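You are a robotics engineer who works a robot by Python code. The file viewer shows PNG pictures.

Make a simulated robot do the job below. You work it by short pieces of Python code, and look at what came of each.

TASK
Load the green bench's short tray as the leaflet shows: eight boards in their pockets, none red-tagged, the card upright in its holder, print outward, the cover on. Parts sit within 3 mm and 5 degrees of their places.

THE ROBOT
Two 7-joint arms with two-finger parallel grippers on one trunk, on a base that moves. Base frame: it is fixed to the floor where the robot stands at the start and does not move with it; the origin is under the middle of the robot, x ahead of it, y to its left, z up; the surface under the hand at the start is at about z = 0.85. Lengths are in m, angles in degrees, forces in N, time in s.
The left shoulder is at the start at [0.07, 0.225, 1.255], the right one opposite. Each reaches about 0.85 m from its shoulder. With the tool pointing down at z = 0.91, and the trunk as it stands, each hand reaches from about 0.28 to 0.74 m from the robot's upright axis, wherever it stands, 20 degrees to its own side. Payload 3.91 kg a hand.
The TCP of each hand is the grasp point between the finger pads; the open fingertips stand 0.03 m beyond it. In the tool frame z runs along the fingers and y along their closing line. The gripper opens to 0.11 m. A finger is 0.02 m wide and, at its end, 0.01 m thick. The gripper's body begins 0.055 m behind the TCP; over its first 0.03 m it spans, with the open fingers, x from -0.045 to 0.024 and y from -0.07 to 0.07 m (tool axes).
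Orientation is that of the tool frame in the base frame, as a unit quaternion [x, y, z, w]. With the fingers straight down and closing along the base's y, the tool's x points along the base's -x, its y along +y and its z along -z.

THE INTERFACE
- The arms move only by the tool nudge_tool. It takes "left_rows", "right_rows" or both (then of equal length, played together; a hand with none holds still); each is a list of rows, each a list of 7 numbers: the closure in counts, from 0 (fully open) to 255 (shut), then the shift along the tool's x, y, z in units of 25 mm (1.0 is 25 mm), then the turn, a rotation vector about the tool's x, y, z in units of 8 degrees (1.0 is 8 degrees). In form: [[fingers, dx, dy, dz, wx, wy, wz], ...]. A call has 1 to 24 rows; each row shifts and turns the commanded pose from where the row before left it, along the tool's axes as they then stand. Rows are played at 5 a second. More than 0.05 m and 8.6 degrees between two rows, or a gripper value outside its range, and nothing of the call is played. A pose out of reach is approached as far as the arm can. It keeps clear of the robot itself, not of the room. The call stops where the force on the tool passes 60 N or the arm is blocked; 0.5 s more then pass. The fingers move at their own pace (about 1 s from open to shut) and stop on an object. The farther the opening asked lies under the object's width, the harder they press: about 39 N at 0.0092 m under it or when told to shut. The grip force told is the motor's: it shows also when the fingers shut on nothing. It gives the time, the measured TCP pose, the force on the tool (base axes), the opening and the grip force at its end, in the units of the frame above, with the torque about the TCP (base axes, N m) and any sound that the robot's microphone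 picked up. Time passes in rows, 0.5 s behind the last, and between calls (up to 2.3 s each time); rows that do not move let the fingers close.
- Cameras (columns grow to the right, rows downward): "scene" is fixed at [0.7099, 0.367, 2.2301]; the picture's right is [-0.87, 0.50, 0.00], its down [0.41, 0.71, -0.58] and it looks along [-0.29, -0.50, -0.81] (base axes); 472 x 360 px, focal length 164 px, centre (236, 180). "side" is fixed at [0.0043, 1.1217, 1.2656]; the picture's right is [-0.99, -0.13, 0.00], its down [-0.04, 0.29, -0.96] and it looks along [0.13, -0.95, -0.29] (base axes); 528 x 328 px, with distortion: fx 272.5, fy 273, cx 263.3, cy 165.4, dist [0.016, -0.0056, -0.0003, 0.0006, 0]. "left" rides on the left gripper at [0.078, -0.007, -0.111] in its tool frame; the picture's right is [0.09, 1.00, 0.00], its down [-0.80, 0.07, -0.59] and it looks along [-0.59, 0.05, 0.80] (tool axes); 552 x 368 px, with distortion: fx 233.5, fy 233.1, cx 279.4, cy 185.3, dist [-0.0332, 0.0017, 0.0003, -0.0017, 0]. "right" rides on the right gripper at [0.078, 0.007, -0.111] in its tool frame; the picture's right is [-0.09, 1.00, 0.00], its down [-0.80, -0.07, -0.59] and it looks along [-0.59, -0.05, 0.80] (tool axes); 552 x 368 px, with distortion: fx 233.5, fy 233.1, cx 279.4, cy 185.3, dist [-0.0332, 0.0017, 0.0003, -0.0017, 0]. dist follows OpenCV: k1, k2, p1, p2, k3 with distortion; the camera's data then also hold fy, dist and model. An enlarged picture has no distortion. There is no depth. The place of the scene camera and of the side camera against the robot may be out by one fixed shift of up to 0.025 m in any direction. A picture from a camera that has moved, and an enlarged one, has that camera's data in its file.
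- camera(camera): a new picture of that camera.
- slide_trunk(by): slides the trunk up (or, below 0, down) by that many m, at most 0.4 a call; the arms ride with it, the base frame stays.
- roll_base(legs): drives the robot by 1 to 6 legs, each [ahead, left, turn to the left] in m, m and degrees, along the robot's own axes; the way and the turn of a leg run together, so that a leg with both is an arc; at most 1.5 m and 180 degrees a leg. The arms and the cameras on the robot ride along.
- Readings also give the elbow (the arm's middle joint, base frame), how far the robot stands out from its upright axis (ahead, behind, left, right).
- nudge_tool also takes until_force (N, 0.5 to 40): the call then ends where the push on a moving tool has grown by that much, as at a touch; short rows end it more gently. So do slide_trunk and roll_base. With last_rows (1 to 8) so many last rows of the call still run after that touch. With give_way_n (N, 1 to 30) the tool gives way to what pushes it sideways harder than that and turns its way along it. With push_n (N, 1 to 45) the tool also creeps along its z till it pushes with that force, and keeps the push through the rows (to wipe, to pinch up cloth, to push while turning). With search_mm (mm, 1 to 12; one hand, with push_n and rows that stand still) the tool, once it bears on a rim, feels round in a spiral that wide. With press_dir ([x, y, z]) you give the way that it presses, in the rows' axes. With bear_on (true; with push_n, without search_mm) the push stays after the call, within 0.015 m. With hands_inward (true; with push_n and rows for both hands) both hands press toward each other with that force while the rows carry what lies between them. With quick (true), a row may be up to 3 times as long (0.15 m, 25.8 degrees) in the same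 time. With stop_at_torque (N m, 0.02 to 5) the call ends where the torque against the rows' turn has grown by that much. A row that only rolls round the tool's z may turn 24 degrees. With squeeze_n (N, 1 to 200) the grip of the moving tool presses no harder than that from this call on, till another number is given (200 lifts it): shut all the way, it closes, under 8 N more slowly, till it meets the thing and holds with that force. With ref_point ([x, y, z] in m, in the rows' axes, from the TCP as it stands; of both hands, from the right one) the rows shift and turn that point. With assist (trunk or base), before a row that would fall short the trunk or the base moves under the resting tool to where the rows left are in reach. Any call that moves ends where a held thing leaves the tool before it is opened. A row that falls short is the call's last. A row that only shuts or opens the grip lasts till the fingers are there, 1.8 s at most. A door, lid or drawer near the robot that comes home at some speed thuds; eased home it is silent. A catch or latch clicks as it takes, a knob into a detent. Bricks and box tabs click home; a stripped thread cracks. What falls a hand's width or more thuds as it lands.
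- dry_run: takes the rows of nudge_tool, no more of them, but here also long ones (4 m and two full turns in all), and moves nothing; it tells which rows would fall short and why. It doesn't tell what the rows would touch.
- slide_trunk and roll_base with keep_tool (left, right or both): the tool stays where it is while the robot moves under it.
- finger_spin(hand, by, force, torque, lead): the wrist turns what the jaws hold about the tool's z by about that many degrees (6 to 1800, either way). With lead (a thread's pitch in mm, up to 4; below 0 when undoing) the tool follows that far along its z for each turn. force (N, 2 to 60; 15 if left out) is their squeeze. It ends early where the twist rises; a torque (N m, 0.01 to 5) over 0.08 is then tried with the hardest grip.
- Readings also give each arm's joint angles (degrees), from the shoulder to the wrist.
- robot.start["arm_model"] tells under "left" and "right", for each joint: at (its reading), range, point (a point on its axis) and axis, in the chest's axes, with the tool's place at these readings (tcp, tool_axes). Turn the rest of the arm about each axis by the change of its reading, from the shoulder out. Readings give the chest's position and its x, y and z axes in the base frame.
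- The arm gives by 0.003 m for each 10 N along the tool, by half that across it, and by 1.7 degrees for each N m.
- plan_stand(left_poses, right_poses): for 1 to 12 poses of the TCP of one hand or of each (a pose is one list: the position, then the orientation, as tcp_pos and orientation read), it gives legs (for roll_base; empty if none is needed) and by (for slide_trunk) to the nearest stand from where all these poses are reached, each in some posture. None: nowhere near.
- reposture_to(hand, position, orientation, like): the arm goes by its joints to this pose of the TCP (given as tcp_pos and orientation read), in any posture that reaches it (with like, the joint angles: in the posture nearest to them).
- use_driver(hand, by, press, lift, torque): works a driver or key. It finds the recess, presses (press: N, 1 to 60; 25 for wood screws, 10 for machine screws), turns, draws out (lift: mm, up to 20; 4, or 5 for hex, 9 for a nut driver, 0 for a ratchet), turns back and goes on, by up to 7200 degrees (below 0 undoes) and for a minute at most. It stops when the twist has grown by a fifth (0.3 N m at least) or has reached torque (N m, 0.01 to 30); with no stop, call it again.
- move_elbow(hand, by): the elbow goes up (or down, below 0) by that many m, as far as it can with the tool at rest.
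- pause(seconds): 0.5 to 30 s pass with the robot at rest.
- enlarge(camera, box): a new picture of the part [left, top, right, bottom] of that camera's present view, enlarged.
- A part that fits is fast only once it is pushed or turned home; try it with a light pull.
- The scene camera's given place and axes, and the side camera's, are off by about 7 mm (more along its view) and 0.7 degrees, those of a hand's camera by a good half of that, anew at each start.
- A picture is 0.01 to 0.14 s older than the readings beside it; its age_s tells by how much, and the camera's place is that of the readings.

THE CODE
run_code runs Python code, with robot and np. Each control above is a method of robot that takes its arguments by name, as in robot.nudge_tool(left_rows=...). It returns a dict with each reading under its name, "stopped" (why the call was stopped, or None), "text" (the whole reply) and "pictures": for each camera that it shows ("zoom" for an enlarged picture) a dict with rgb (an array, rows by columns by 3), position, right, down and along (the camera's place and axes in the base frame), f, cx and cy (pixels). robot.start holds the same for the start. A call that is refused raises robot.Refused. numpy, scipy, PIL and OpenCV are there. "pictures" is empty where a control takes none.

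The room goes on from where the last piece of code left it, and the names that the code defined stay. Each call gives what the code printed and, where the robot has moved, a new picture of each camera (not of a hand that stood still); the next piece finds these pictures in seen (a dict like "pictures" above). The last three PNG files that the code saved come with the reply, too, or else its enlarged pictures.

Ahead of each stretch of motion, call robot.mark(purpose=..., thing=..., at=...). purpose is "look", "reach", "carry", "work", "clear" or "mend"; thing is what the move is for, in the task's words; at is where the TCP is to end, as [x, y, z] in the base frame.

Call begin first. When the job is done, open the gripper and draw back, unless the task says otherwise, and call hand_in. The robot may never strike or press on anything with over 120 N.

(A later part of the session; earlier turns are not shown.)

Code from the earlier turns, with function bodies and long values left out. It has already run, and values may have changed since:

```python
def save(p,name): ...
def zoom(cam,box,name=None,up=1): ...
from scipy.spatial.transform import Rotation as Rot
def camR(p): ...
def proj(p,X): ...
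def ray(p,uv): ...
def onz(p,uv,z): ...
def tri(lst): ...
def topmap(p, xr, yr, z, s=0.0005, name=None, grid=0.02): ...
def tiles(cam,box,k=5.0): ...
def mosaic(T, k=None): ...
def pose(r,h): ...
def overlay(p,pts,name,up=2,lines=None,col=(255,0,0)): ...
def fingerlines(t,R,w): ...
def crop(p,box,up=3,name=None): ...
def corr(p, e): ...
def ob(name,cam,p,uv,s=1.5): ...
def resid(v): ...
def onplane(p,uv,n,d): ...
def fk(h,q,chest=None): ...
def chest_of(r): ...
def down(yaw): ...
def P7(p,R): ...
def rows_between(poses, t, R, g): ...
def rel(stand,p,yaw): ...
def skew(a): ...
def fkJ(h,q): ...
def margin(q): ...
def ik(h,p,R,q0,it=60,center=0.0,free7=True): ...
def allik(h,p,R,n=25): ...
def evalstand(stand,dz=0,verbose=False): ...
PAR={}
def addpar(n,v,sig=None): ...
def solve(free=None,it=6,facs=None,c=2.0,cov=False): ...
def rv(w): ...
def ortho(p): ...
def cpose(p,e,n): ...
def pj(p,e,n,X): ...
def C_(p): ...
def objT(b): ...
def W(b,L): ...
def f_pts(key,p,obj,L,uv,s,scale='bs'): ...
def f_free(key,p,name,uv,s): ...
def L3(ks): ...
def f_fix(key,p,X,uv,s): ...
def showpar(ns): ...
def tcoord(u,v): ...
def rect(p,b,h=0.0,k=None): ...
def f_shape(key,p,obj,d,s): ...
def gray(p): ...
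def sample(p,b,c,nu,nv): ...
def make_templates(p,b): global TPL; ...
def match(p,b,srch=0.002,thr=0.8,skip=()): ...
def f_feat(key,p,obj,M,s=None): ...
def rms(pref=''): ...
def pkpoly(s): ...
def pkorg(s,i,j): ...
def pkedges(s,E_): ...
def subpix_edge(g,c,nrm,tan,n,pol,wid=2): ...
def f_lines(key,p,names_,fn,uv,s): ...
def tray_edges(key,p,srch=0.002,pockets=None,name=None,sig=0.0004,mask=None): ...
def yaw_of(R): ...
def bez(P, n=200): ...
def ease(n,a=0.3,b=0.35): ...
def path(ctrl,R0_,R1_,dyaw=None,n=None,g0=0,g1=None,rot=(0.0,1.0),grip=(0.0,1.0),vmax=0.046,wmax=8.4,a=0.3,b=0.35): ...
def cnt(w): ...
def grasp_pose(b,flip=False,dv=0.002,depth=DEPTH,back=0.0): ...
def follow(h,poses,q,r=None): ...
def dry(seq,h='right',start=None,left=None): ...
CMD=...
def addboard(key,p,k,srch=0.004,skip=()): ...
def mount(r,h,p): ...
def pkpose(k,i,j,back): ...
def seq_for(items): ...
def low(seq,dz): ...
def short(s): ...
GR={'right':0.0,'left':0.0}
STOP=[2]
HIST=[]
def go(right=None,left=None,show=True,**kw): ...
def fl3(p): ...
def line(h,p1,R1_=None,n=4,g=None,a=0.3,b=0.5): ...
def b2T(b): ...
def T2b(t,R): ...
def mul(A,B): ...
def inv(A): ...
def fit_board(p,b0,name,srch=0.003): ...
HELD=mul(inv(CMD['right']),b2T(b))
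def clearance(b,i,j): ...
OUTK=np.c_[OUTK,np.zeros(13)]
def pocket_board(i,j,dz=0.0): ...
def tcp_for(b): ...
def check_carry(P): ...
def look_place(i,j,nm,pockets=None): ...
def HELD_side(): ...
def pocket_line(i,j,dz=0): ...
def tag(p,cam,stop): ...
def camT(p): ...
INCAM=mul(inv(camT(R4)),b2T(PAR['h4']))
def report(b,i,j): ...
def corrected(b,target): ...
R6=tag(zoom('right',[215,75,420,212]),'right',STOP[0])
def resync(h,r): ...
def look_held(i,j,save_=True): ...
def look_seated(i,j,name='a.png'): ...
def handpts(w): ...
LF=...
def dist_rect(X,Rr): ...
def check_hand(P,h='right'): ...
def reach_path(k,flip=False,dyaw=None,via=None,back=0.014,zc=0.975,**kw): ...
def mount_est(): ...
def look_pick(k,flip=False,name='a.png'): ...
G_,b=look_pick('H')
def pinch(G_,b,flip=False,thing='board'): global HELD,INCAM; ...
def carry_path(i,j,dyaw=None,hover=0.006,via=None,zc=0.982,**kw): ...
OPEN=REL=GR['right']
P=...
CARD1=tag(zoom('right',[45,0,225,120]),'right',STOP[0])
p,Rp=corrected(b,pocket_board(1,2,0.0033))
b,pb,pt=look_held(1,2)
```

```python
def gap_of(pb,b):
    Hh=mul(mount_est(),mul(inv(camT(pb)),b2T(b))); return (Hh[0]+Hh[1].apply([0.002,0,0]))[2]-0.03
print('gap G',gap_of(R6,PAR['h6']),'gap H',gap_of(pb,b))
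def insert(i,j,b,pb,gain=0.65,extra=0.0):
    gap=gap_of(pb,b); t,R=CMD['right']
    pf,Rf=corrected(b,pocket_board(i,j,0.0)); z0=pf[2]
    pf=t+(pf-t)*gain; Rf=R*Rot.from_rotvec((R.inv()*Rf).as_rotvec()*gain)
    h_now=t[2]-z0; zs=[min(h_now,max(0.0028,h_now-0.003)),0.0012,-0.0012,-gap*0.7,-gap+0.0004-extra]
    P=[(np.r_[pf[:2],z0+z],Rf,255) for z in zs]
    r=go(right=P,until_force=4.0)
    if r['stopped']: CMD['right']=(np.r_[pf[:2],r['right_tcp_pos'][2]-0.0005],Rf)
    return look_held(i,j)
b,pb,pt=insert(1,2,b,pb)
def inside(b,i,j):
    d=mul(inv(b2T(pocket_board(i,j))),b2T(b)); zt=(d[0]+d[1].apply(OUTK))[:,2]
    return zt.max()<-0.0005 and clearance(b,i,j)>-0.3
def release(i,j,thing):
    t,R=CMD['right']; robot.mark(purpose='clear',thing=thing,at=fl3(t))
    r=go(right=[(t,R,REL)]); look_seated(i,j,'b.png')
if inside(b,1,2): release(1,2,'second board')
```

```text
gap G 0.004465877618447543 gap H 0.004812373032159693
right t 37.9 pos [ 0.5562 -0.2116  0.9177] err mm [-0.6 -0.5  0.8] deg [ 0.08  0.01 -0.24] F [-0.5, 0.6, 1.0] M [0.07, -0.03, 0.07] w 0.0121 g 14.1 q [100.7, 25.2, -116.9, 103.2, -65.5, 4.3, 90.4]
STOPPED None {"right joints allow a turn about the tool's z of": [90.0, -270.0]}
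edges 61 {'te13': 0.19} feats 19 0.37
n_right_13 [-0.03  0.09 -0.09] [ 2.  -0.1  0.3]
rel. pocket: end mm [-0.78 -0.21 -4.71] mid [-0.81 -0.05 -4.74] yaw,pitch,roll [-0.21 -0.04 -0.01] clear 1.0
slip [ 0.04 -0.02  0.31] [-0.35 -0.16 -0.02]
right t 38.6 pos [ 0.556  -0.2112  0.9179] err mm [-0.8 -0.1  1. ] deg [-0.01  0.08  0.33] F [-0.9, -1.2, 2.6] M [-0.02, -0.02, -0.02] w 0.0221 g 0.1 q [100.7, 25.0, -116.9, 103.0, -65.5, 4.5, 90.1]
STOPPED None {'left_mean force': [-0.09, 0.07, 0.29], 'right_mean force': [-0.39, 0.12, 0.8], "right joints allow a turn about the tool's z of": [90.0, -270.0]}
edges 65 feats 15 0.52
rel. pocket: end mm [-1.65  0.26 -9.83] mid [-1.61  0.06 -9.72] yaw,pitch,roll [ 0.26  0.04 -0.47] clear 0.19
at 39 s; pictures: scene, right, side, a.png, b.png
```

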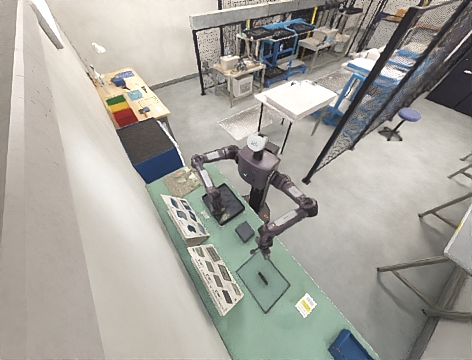

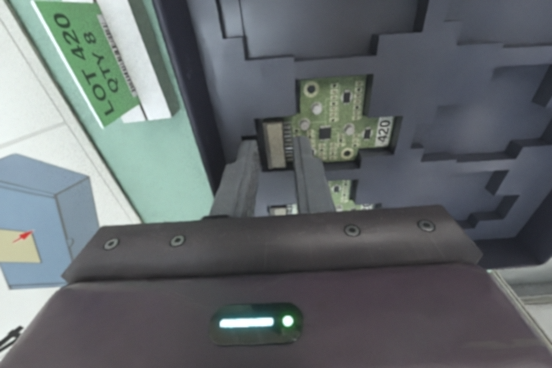

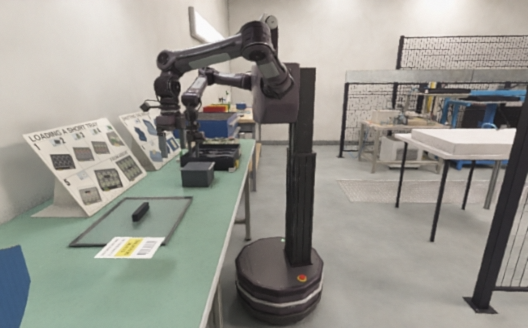

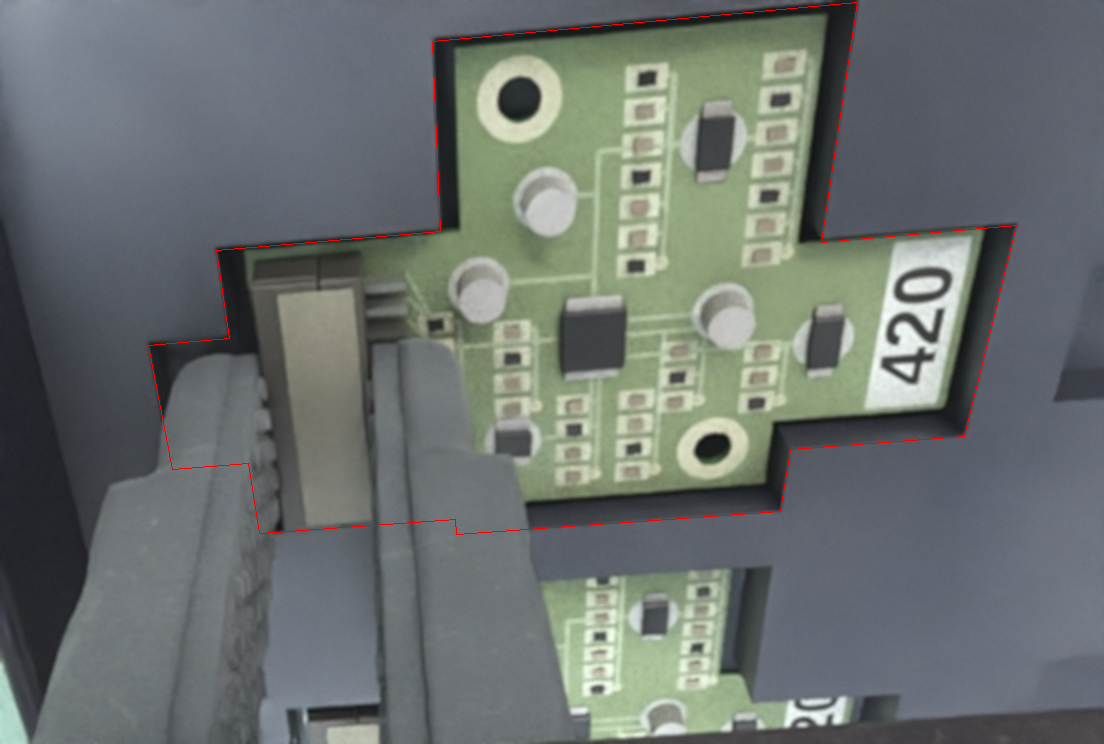

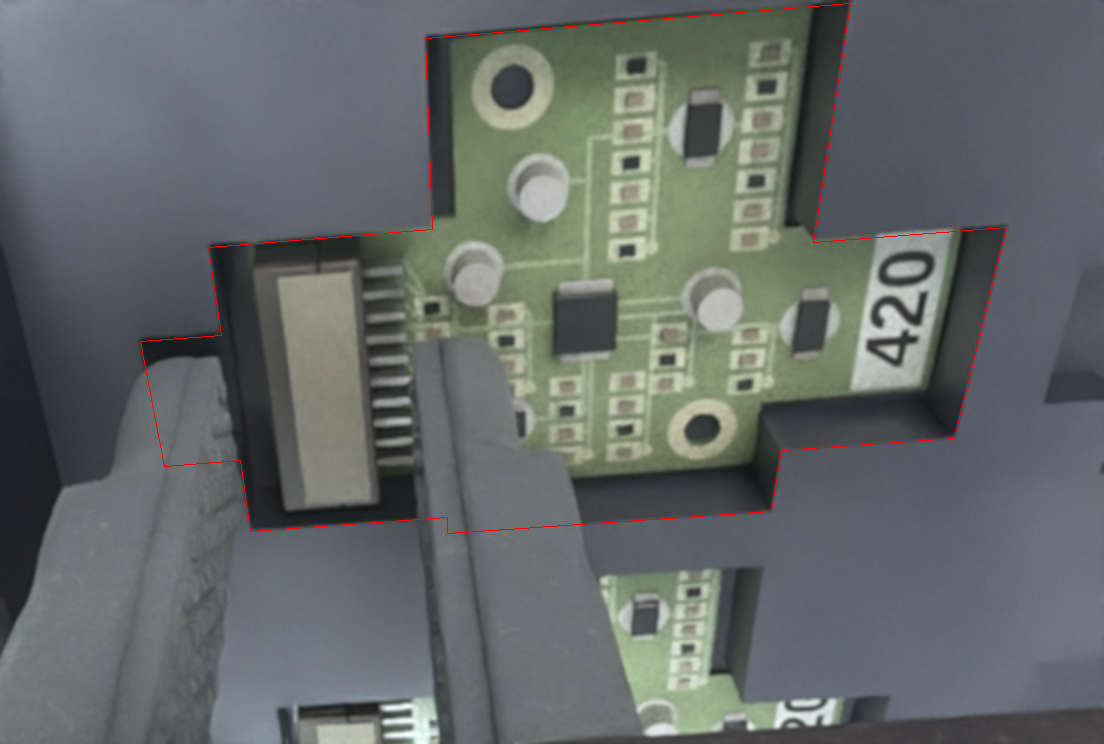

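```python
t,R=CMD['right']; robot.mark(purpose='clear',thing='second board',at=fl3(t+[0,0,0.08]))
r=robot.slide_trunk(by=0.08); STOP[0]+=1; HIST.append(r); print(r['text'])
for h in CMD: CMD[h]=(CMD[h][0]+[0,0,0.08],CMD[h][1]); print(h,(pose(r,h)[0]-CMD[h][0])*1000)
CARD2=tag(zoom('right',[90,0,228,92]),'right',STOP[0]); save(crop(CARD2,(0,0,552,368),2),'b.png')
T15=tag(mosaic(tiles('right',[180,0,500,215],4)),'right',STOP[0])
for s_ in (0.004,0.0015): print(tray_edges('te15',T15,s_,name='a.png')); solve(free=[T15['stop']])
for j in (2,3):
    b,n_,e_=fit_board(T15,pocket_board(1,j,-0.0095),'s1%d'%j,0.004); print(n_,e_); report(b,1,j)
```

```text
time: 40.2
left_tcp_pos: [0.4391, 0.2409, 1.137]
left_orientation: [0.999, -0.044, 0.0, 0.005]
left_wrist_force: [-0.8, -0.2, 1.1]
left_moment: [0.01, -0.01, 0.01]
left_width: 0.1099
left_grasp_force: 0.0
left_joint angles: [136.6, 54.4, -143.0, 95.8, -74.9, 23.9, -82.3]
left_elbow: [0.1476, 0.2234, 1.4575]
right_tcp_pos: [0.5579, -0.2118, 0.9975]
right_orientation: [0.747, -0.665, -0.004, -0.001]
right_wrist_force: [-0.2, -0.1, 0.8]
right_moment: [0.0, -0.02, -0.01]
right_width: 0.0222
right_grasp_force: 0.0
right_joint angles: [101.0, 24.9, -117.2, 103.2, -65.3, 4.7, 90.2]
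right_elbow: [0.5464, -0.4784, 1.377]
trunk travel left (down, up): [-0.83, 0.11]
robot x, y, heading: [0.1083, -0.2829, 19.9]
stands out: [0.588, 0.265, 0.542, 0.406]
chest position: [0.1149, -0.2771, 1.3337]
chest axes: [[0.9409, 0.3387, -0.0045], [-0.3387, 0.9409, -0.0012], [0.0038, 0.0027, 1.0]]
right [ 1.0551 -0.7152  0.6105]
left [-0.9  0.9 -3. ]
76
78
21 0.43
rel. pocket: end mm [-1.64  0.19 -9.06] mid [-1.61  0.06 -9.3 ] yaw,pitch,roll [ 0.17 -0.36 -0.18] clear 0.23
8 0.19
rel. pocket: end mm [ 0.32  0.03 -9.54] mid [ 0.27  0.26 -9.6 ] yaw,pitch,roll [-0.3  -0.06  0.09] clear 1.27
at 40 s; pictures: scene, right, left, side, b.png, a.png
```

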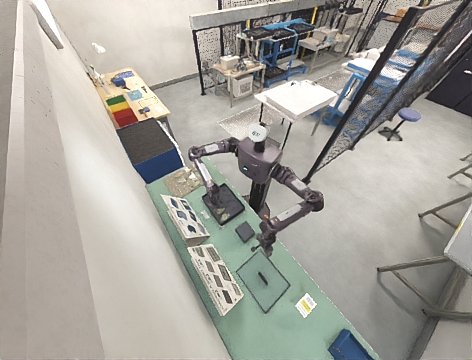

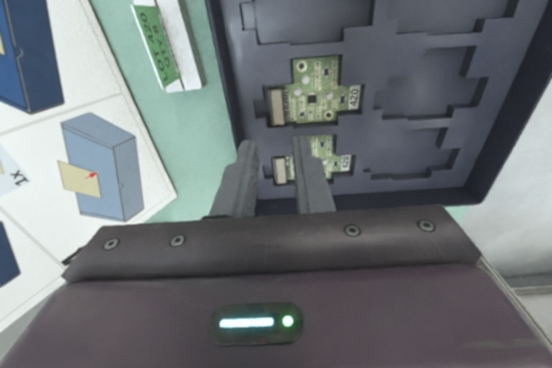

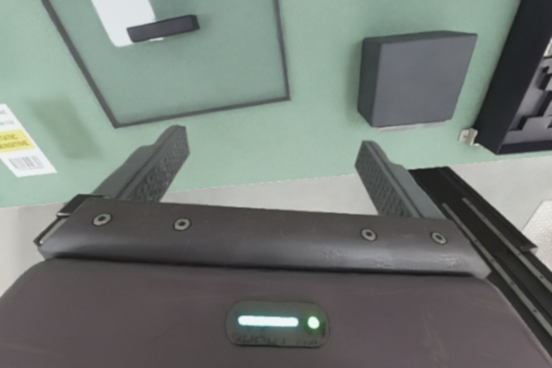

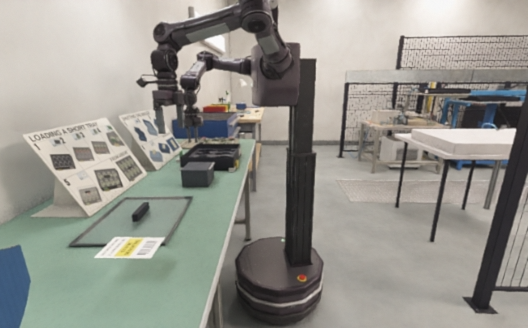

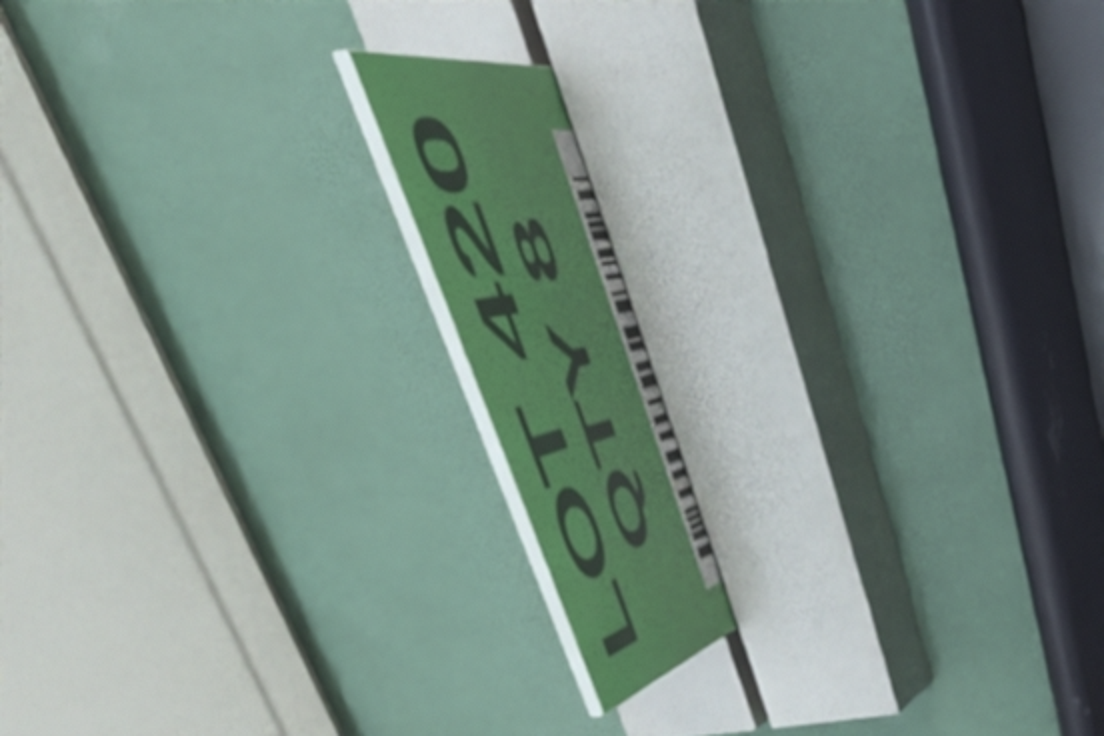

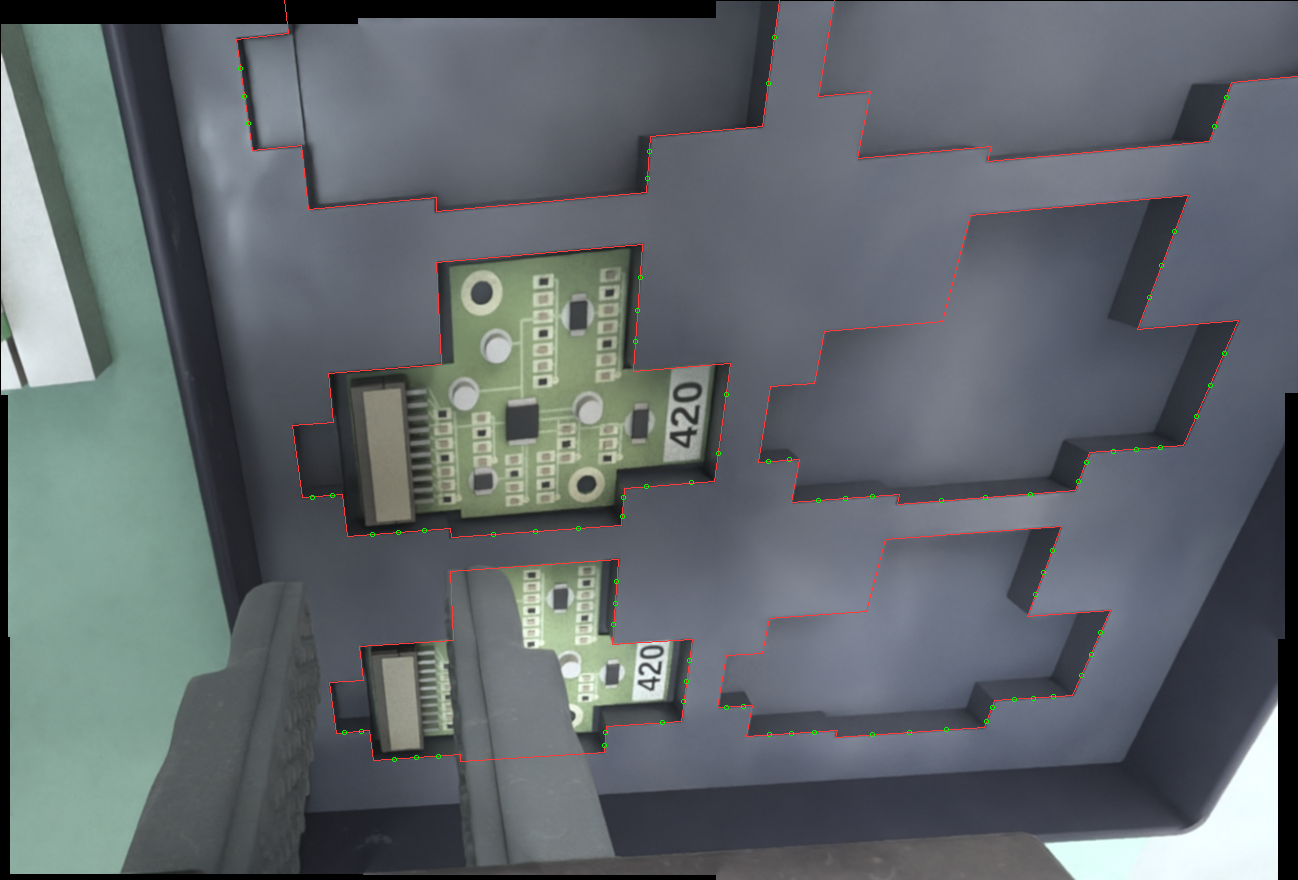

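```python
t,R=CMD['right']; p,Rg=grasp_pose(PAR['bE'],back=0.014); ax=Rg.apply([0,0,-1])
P=path([t,[0.60,-0.42,0.99],p+ax*0.05,p+ax*0.018,p],R,Rg,g0=GR['right'],rot=(0.1,0.88),a=0.25,b=0.35)
dr=robot.dry_run(right_rows=rows_between(P,*CMD['right'],0))['text']; print(len(P),check_hand(P),dr)
if dr.startswith('every'):
    robot.mark(purpose='reach',thing='third board',at=fl3(grasp_pose(PAR['bE'])[0]))
    r=go(right=P); G_,b=look_pick('E')
```

```text
12 leaflet 0.087 rim 0.034 every row is in reach
right t 43.7 pos [ 0.6444 -0.5857  0.9099] err mm [2.  1.5 1.2] deg [0.03 0.19 0.25] F [-0.7, 0.3, 0.2] M [0.0, -0.01, 0.0] w 0.0222 g 0.1 q [93.3, 63.9, -128.8, 78.4, -67.2, 14.5, 18.0]
STOPPED None {"right joints allow a turn about the tool's z of": [160.0, -190.0]}
feats 15 0.25 board moved [-1.4 -0.1 -0.8] [-0.   0.3  0. ] | tool rel. grasp mm [ -0.36  -0.17 -15.37] [ 0.14  0.14 -0.28]
at 44 s; pictures: scene, right, side, a.png
```

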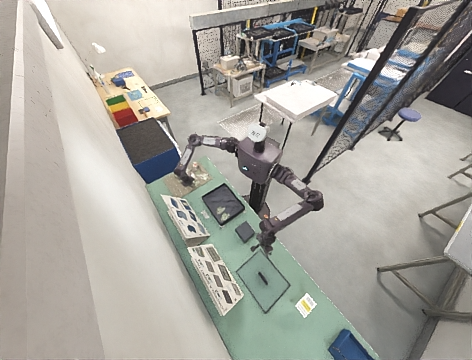

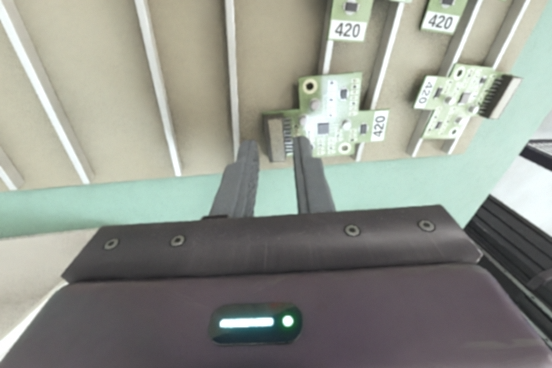

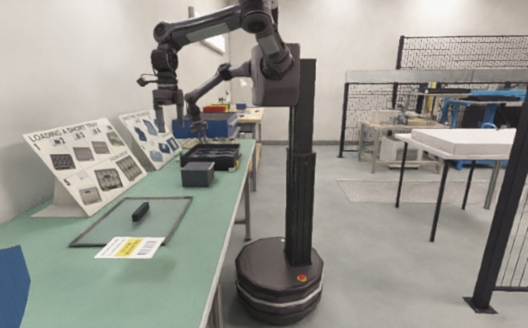

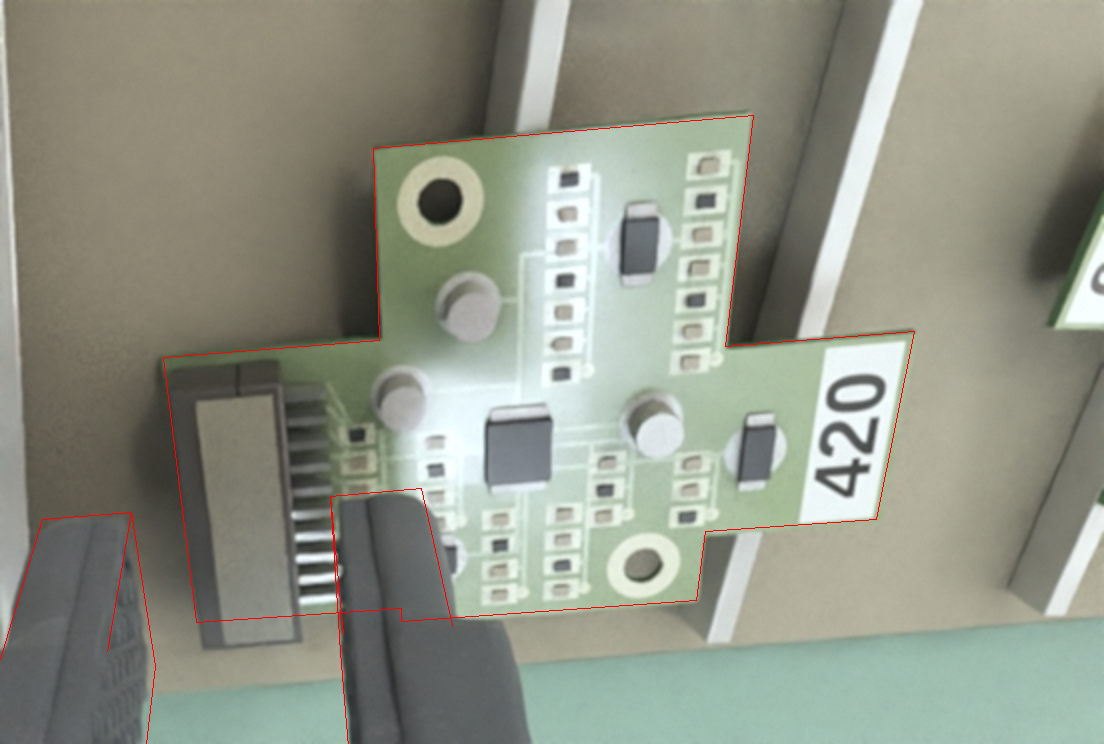

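```python
def carry(i,j,thing,bias=(0.0006,0.0015,-0.0006),quick=False,**kw):
    P=carry_path(i,j,**kw); n=len(P); bias=np.array(bias)
    P=[(q[0]+bias*min(1,2*(k+1)/n),q[1],q[2]) for k,q in enumerate(P)]
    dr=robot.dry_run(right_rows=rows_between(P,*CMD['right'],255))['text']; print(n,round(check_carry(P),4),check_hand(P),dr)
    if not(dr.startswith('every') and check_carry(P)>0.012): return None
    robot.mark(purpose='carry',thing=thing,at=fl3(tcp_for(pocket_board(i,j,-0.004))[0]))
    r=go(right=P,**({'quick':True} if quick else {})); return look_held(i,j)
if pinch(G_,b,thing='third board'):
    o=carry(1,1,'third board to its pocket in the far row')
    if o: b,pb,pt=o; CARD3=tag(zoom('right',[30,10,230,143]),'right',STOP[0]); save(crop(CARD3,(0,0,552,368),2),'b.png')
```

```text
right t 45.9 pos [ 0.6391 -0.5885  0.8949] err mm [ 0.4 -0.5  1.1] deg [0.01 0.28 0.21] F [-0.5, 0.2, -0.2] M [-0.01, 0.02, -0.02] w 0.012 g 14.6 q [88.6, 63.9, -125.3, 76.8, -66.6, 13.6, 17.5]
STOPPED None {'left_mean force': [-0.19, 0.04, 0.1], 'right_mean force': [0.03, 0.02, -0.08], "right joints allow a turn about the tool's z of": [160.0, -190.0]}
feats 15 0.21 in hand vs nominal mm [-0.19  0.96  0.15] [-0.42  0.23 -0.05]
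11 0.0297 leaflet 0.083 rim 0.015 every row is in reach
right t 49.2 pos [ 0.5638 -0.2857  0.9296] err mm [-0.6 -1.3  2.6] deg [-0.23  0.05  0.22] F [-0.4, 0.5, -0.3] M [0.03, -0.02, 0.0] w 0.012 g 14.5 q [85.8, 38.4, -111.9, 103.7, -66.9, -9.1, 77.3]
STOPPED None {"right joints allow a turn about the tool's z of": [100.0, -260.0]}
edges 54 {'te18': 0.21} feats 18 0.3
n_right_18 [-0.02  0.03 -0.13] [ 0.6 -0.5 -1.6]
rel. pocket: end mm [-2.08  0.1   7.64] mid [-2.04 -0.11  7.69] yaw,pitch,roll [ 0.28 -0.01 -0.38] clear -0.24
slip [ 0.05 -0.13  0.41] [-0.06 -0.19 -0.08]
at 49 s; pictures: scene, right, side, a.png, b.png
```

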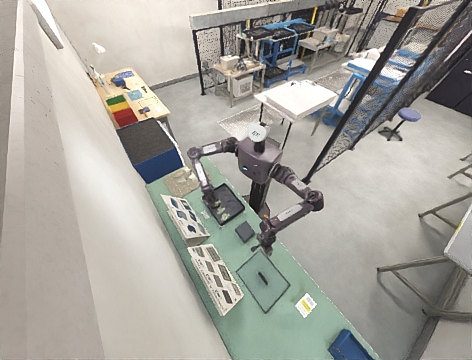

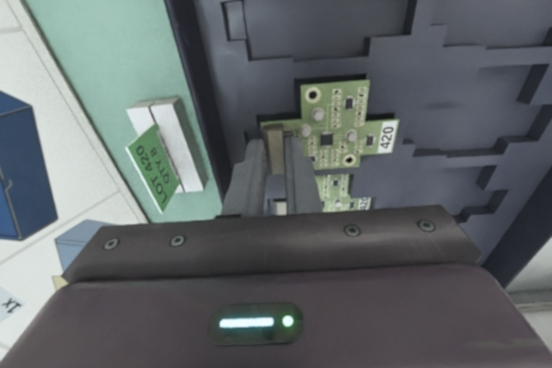

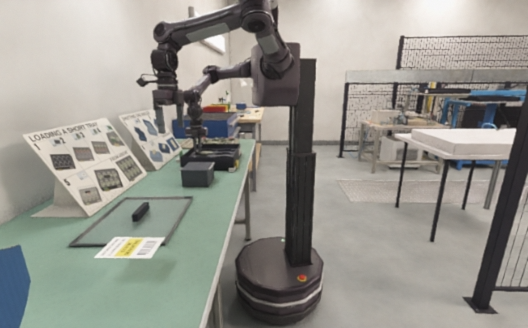

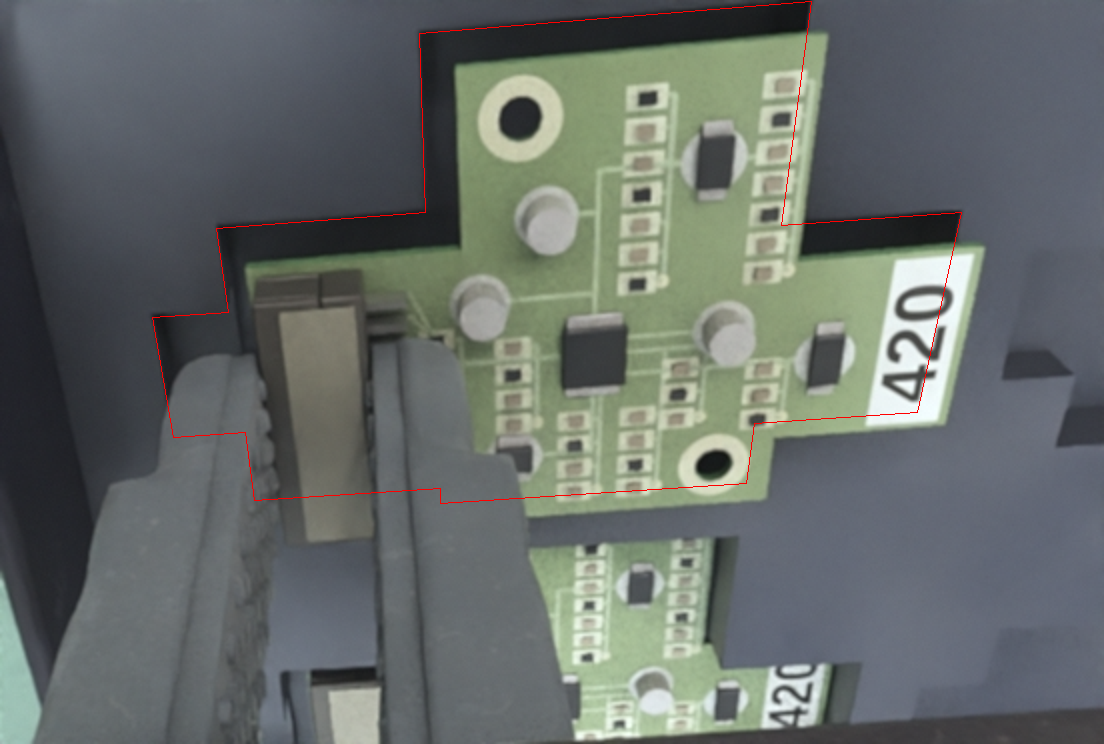

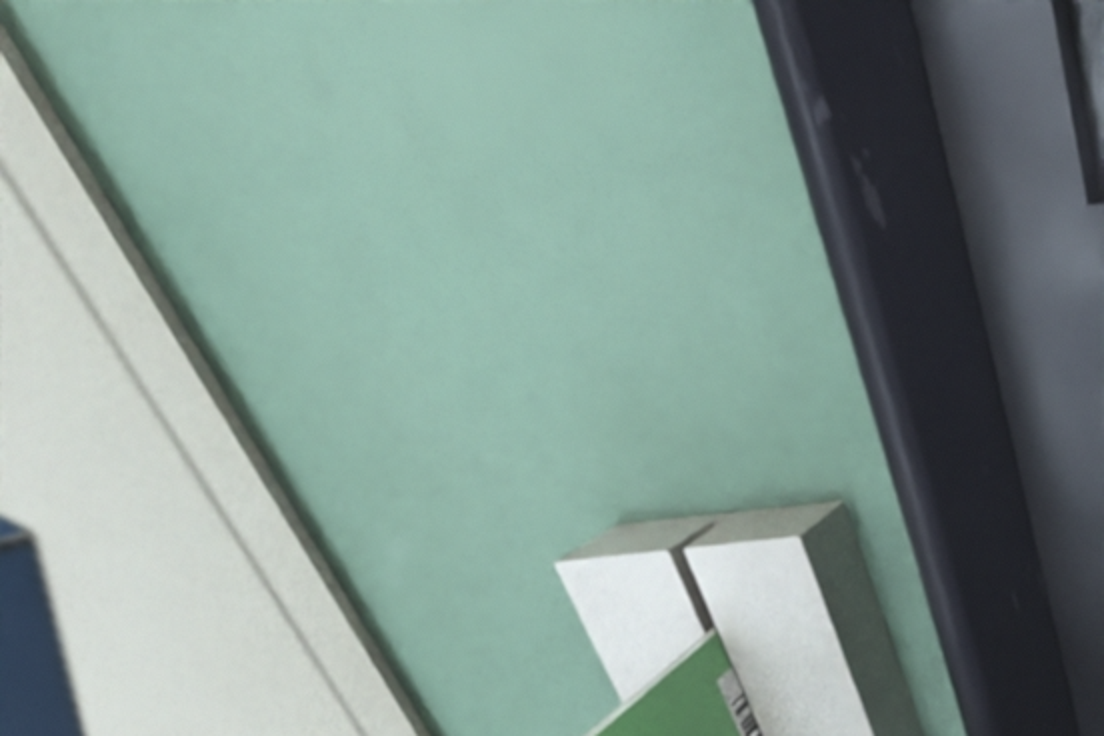

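```python
CARD3=tag(zoom('right',[80,95,260,215]),'right',STOP[0]); save(crop(CARD3,(0,0,552,368),2),'c.png')
def insert(i,j,b,pb,gain=0.65,ub=0.0003):
    gap=gap_of(pb,b); t,R=CMD['right']; tb=pocket_board(i,j,0.0); tb[:2]+=ub*np.array([np.cos(tb[3]),np.sin(tb[3])])
    pf,Rf=corrected(b,tb); z0=pf[2]
    pf=t+(pf-t)*gain; Rf=R*Rot.from_rotvec((R.inv()*Rf).as_rotvec()*gain)
    h_now=t[2]-z0; zs=[min(h_now,max(0.0028,h_now-0.003)),0.0012,-0.0012,-gap*0.6,-gap+0.0011]
    P=[(np.r_[pf[:2],z0+z],Rf,255) for z in zs]
    r=go(right=P,until_force=4.0)
    if r['stopped']: CMD['right']=(np.r_[pf[:2],r['right_tcp_pos'][2]-0.0005],Rf)
    return look_held(i,j)
def place(i,j,b,pb,thing):
    if clearance(b,i,j)<0.9:
        t,R=CMD['right']; pf,Rf=corrected(b,pocket_board(i,j,0.0034)); pf[:2]=t[:2]+(pf[:2]-t[:2])*0.85; Rf=R*Rot.from_rotvec((R.inv()*Rf).as_rotvec()*0.7)
        go(right=line('right',pf,Rf,3)); b,pb,pt=look_held(i,j)
        if clearance(b,i,j)<-0.3: print('not yet over the pocket'); return b,pb,False
    b,pb,pt=insert(i,j,b,pb)
    if inside(b,i,j): release(i,j,thing); return b,pb,True
    return b,pb,False
b,pb,ok=place(1,1,b,pb,'third board'); print(ok)
```

```text
right t 50.2 pos [ 0.566  -0.2852  0.9253] err mm [-0.2 -0.7  2.5] deg [-0.24 -0.05 -0.16] F [-1.1, 0.4, -1.2] M [0.01, -0.02, -0.02] w 0.012 g 14.7 q [85.2, 38.6, -112.1, 103.0, -66.0, -9.6, 76.9]
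STOPPED None {"right joints allow a turn about the tool's z of": [100.0, -260.0]}
edges 62 {'te19': 0.83} feats 18 0.32
n_right_19 [ 0.08  0.01 -0.14] [ 2.2 -0.5 -0.6]
rel. pocket: end mm [ 0.48 -0.62  2.51] mid [ 0.45 -0.44  2.28] yaw,pitch,roll [-0.23 -0.31 -0.04] clear 1.08
slip [ 0.05 -0.13  0.4 ] [-0.06 -0.18 -0.08]
right t 51.5 pos [ 0.565  -0.2853  0.9191] err mm [-1.2 -1.2  1.6] deg [-0.19  0.16  0.34] F [-0.1, -0.1, 0.1] M [-0.01, -0.04, 0.01] w 0.012 g 14.2 q [84.5, 38.4, -112.2, 102.2, -65.3, -9.4, 75.7]
STOPPED None {"right joints allow a turn about the tool's z of": [100.0, -260.0]}
edges 63 {'te20': 0.45} feats 18 0.34
n_right_20 [-0.01  0.1  -0.18] [ 1.7 -0.9 -1.4]
rel. pocket: end mm [-0.14  0.04 -2.82] mid [-0.09 -0.17 -2.77] yaw,pitch,roll [0.27 0.09 0.14] clear 1.13
slip [ 0.05 -0.12  0.43] [-0.11 -0.23 -0.09]
right t 52.3 pos [ 0.5653 -0.2849  0.9196] err mm [-0.9 -0.8  2.1] deg [-0.11  0.24  0.34] F [0.5, 0.8, 0.1] M [-0.02, -0.01, 0.0] w 0.0225 g 0.1 q [84.6, 38.3, -112.1, 102.1, -65.4, -9.3, 75.8]
STOPPED None {'left_mean force': [-0.14, 0.12, 0.07], 'right_mean force': [0.12, -0.17, -0.08], "right joints allow a turn about the tool's z of": [100.0, -260.0]}
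edges 65 feats 15 0.31
rel. pocket: end mm [ 0.18  0.38 -9.59] mid [ 0.22  0.18 -9.53] yaw,pitch,roll [ 0.26  0.05 -0.15] clear 1.18
True
at 52 s; pictures: scene, right, side, c.png, a.png, b.png
```

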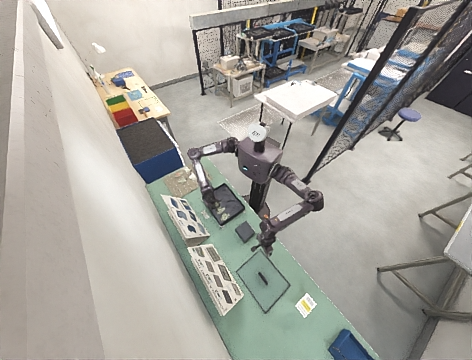

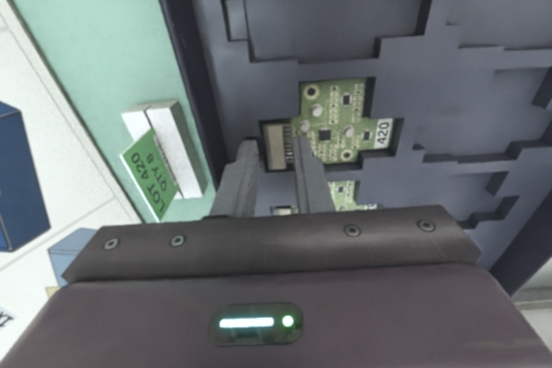

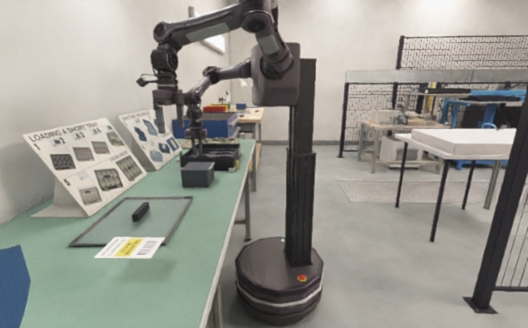

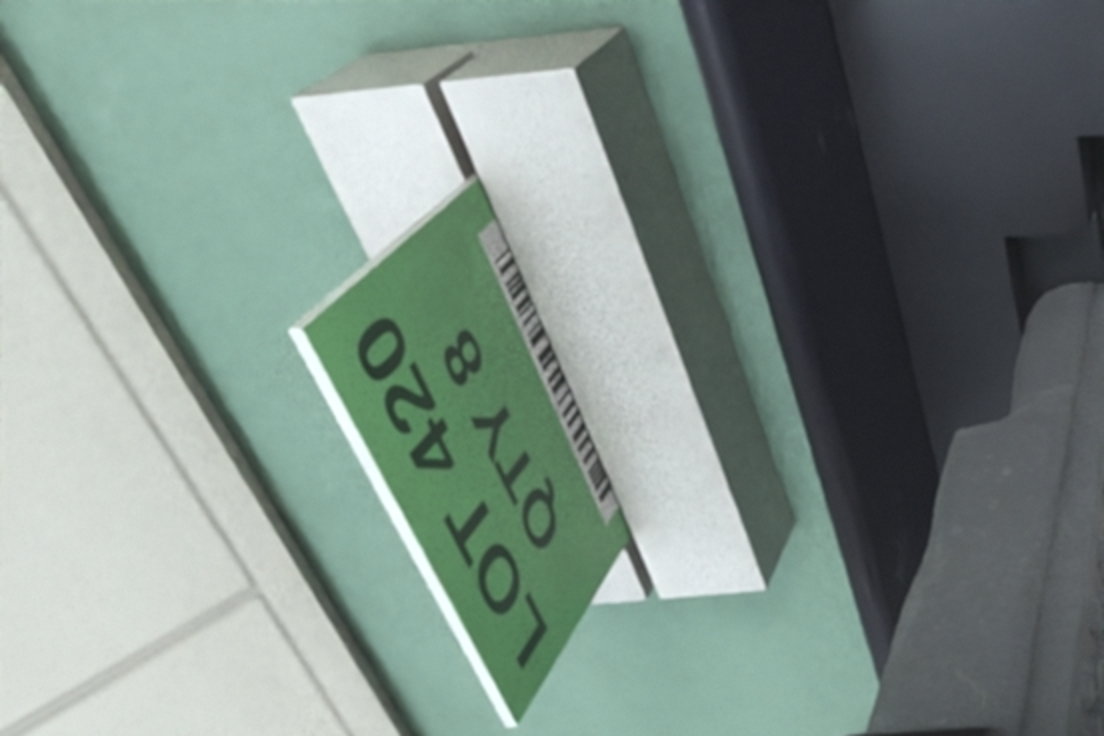

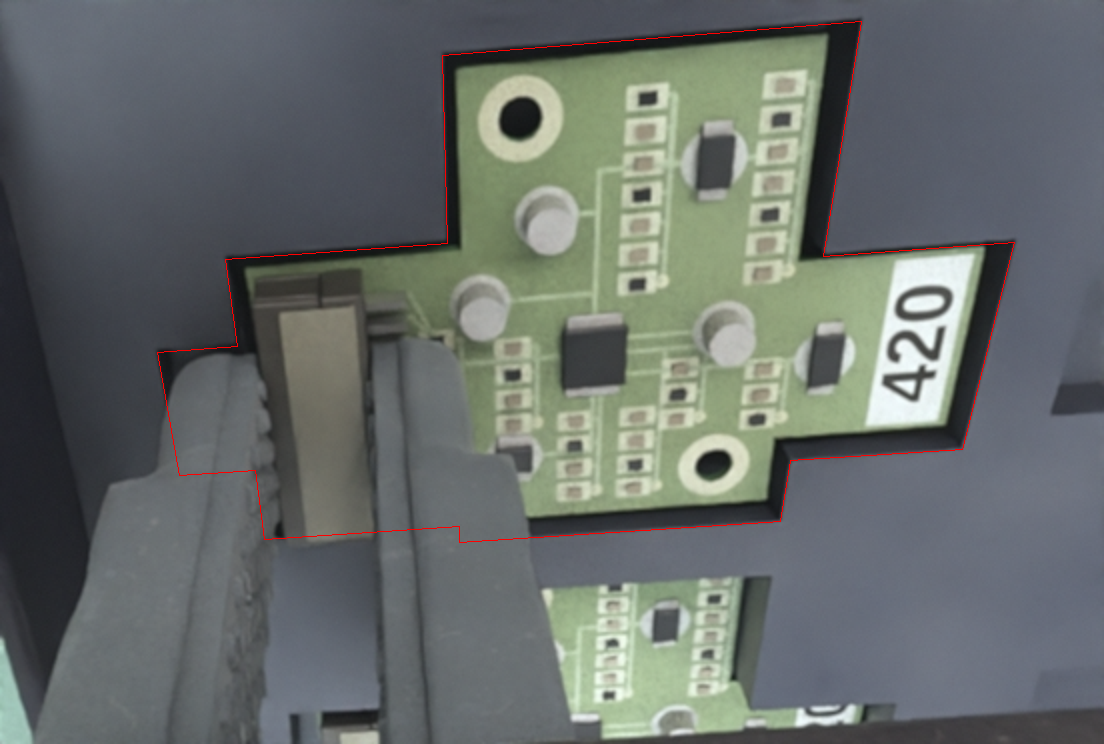

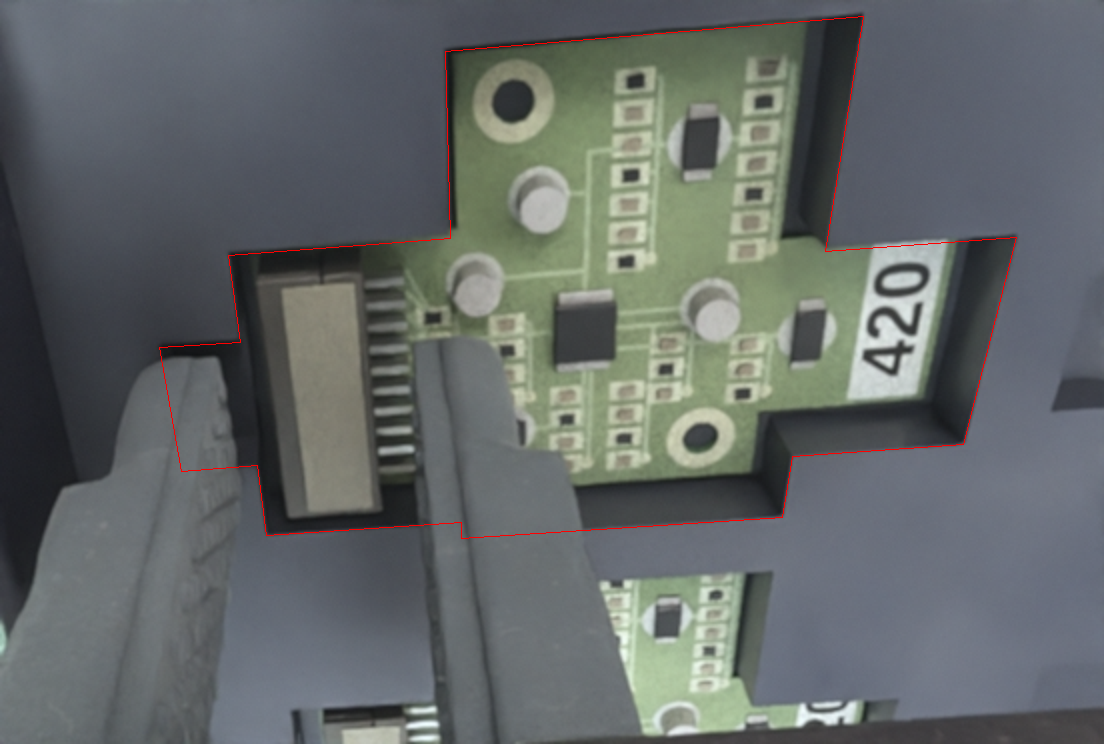

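```python
CMD['right']=(CMD['right'][0]+[0,0,0.0015],CMD['right'][1])
def reach(k,thing,flip=False,quick=False,**kw):
    P=reach_path(k,flip,**kw); P=[(q[0],q[1],GR['right']) for q in P]
    dr=robot.dry_run(right_rows=rows_between(P,*CMD['right'],0))['text']; print(len(P),check_hand(P[1:]),dr)
    if not dr.startswith('every'): return None
    robot.mark(purpose='reach',thing=thing,at=fl3(grasp_pose(PAR['b'+k],flip)[0]))
    r=go(right=P,**({'quick':True} if quick else {})); return look_pick(k,flip)
o=reach('F','fourth board',True)
if o: G_,b=o
```

```text
14 leaflet 0.130 rim 0.005 every row is in reach
right t 56.2 pos [ 0.6624 -0.7225  0.9173] err mm [-0.6 -1.2  0.7] deg [-0.16  0.27  0.31] F [0.0, 0.2, -0.7] M [-0.02, -0.01, 0.02] w 0.0225 g 0.1 q [83.2, 81.4, -114.6, 71.6, -59.8, 8.4, 5.9]
STOPPED None {"right joints allow a turn about the tool's z of": [160.0, -180.0]}
feats 16 0.24 board moved [-0.7  0.9 -0.4] [-0.   0.2 -0.1] | tool rel. grasp mm [  1.24   0.68 -13.77] [-0.41  0.08 -0.39]
at 56 s; pictures: scene, right, side, a.png
```

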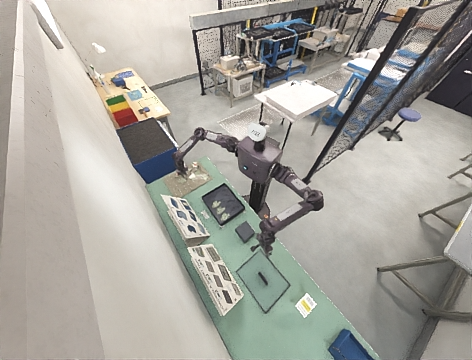

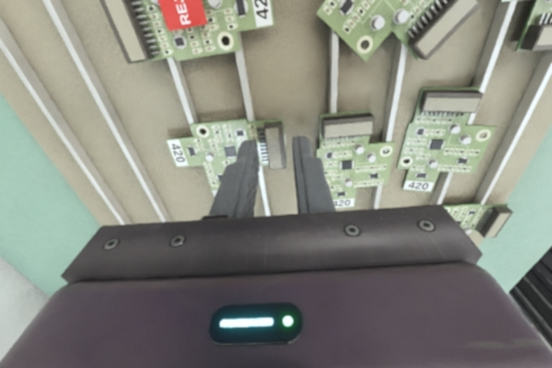

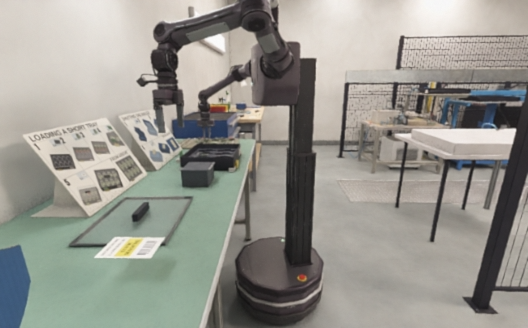

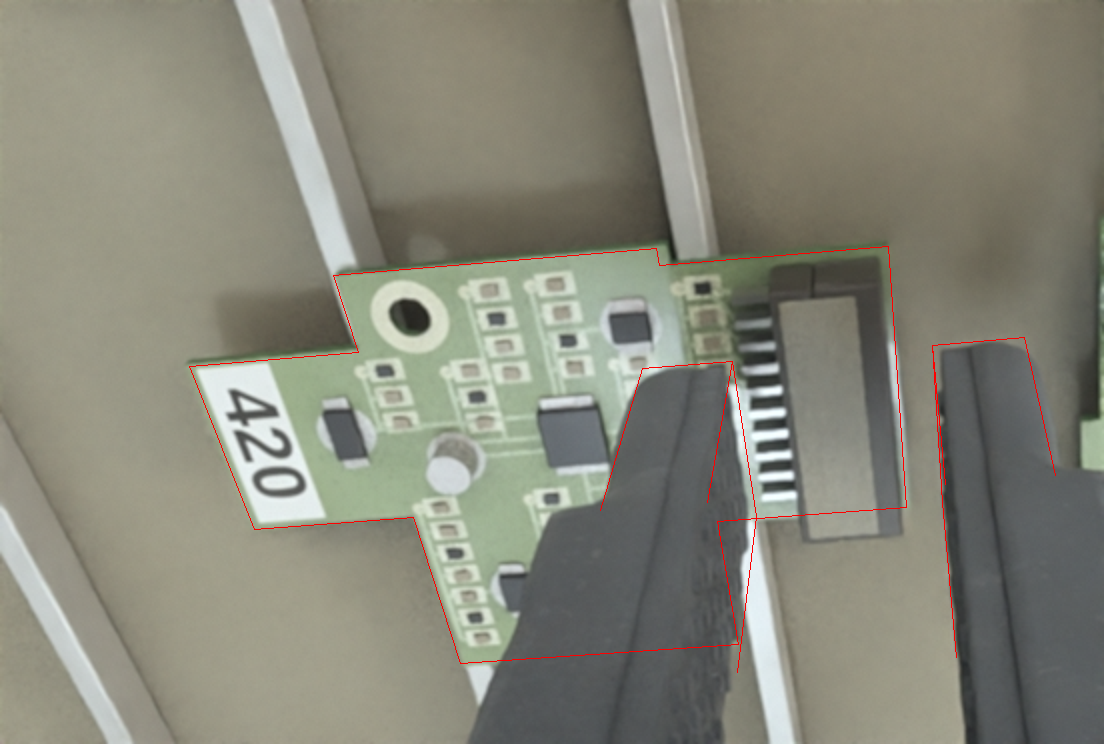

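```python
if pinch(G_,b,True,thing='fourth board'):
    o=carry(1,0,'fourth board to its pocket in the far row',dyaw=180,wmax=14,quick=True,rot=(0.14,0.82),bias=(0.0006,0.001,-0.0004))
    if o: b,pb,pt=o
```

```text
right t 58.5 pos [ 0.6642 -0.7227  0.902 ] err mm [ 0.6 -2.8 -0.9] deg [0.14 0.28 0.21] F [0.4, -0.1, 0.5] M [-0.02, -0.04, 0.01] w 0.012 g 14.1 q [80.7, 80.0, -115.0, 70.2, -56.6, 9.6, 7.1]
STOPPED None {'left_mean force': [-0.04, 0.12, -0.11], 'right_mean force': [-0.1, 0.02, 0.15], "right joints allow a turn about the tool's z of": [170.0, -180.0]}
feats 16 0.22 in hand vs nominal mm [-0.47 -0.03  0.69] [-0.41  0.01  0.23]
23 0.0093 leaflet 0.134 rim 0.014 every row is in reach
at 59 s; pictures: scene, right, side, 334_zoom.png
```

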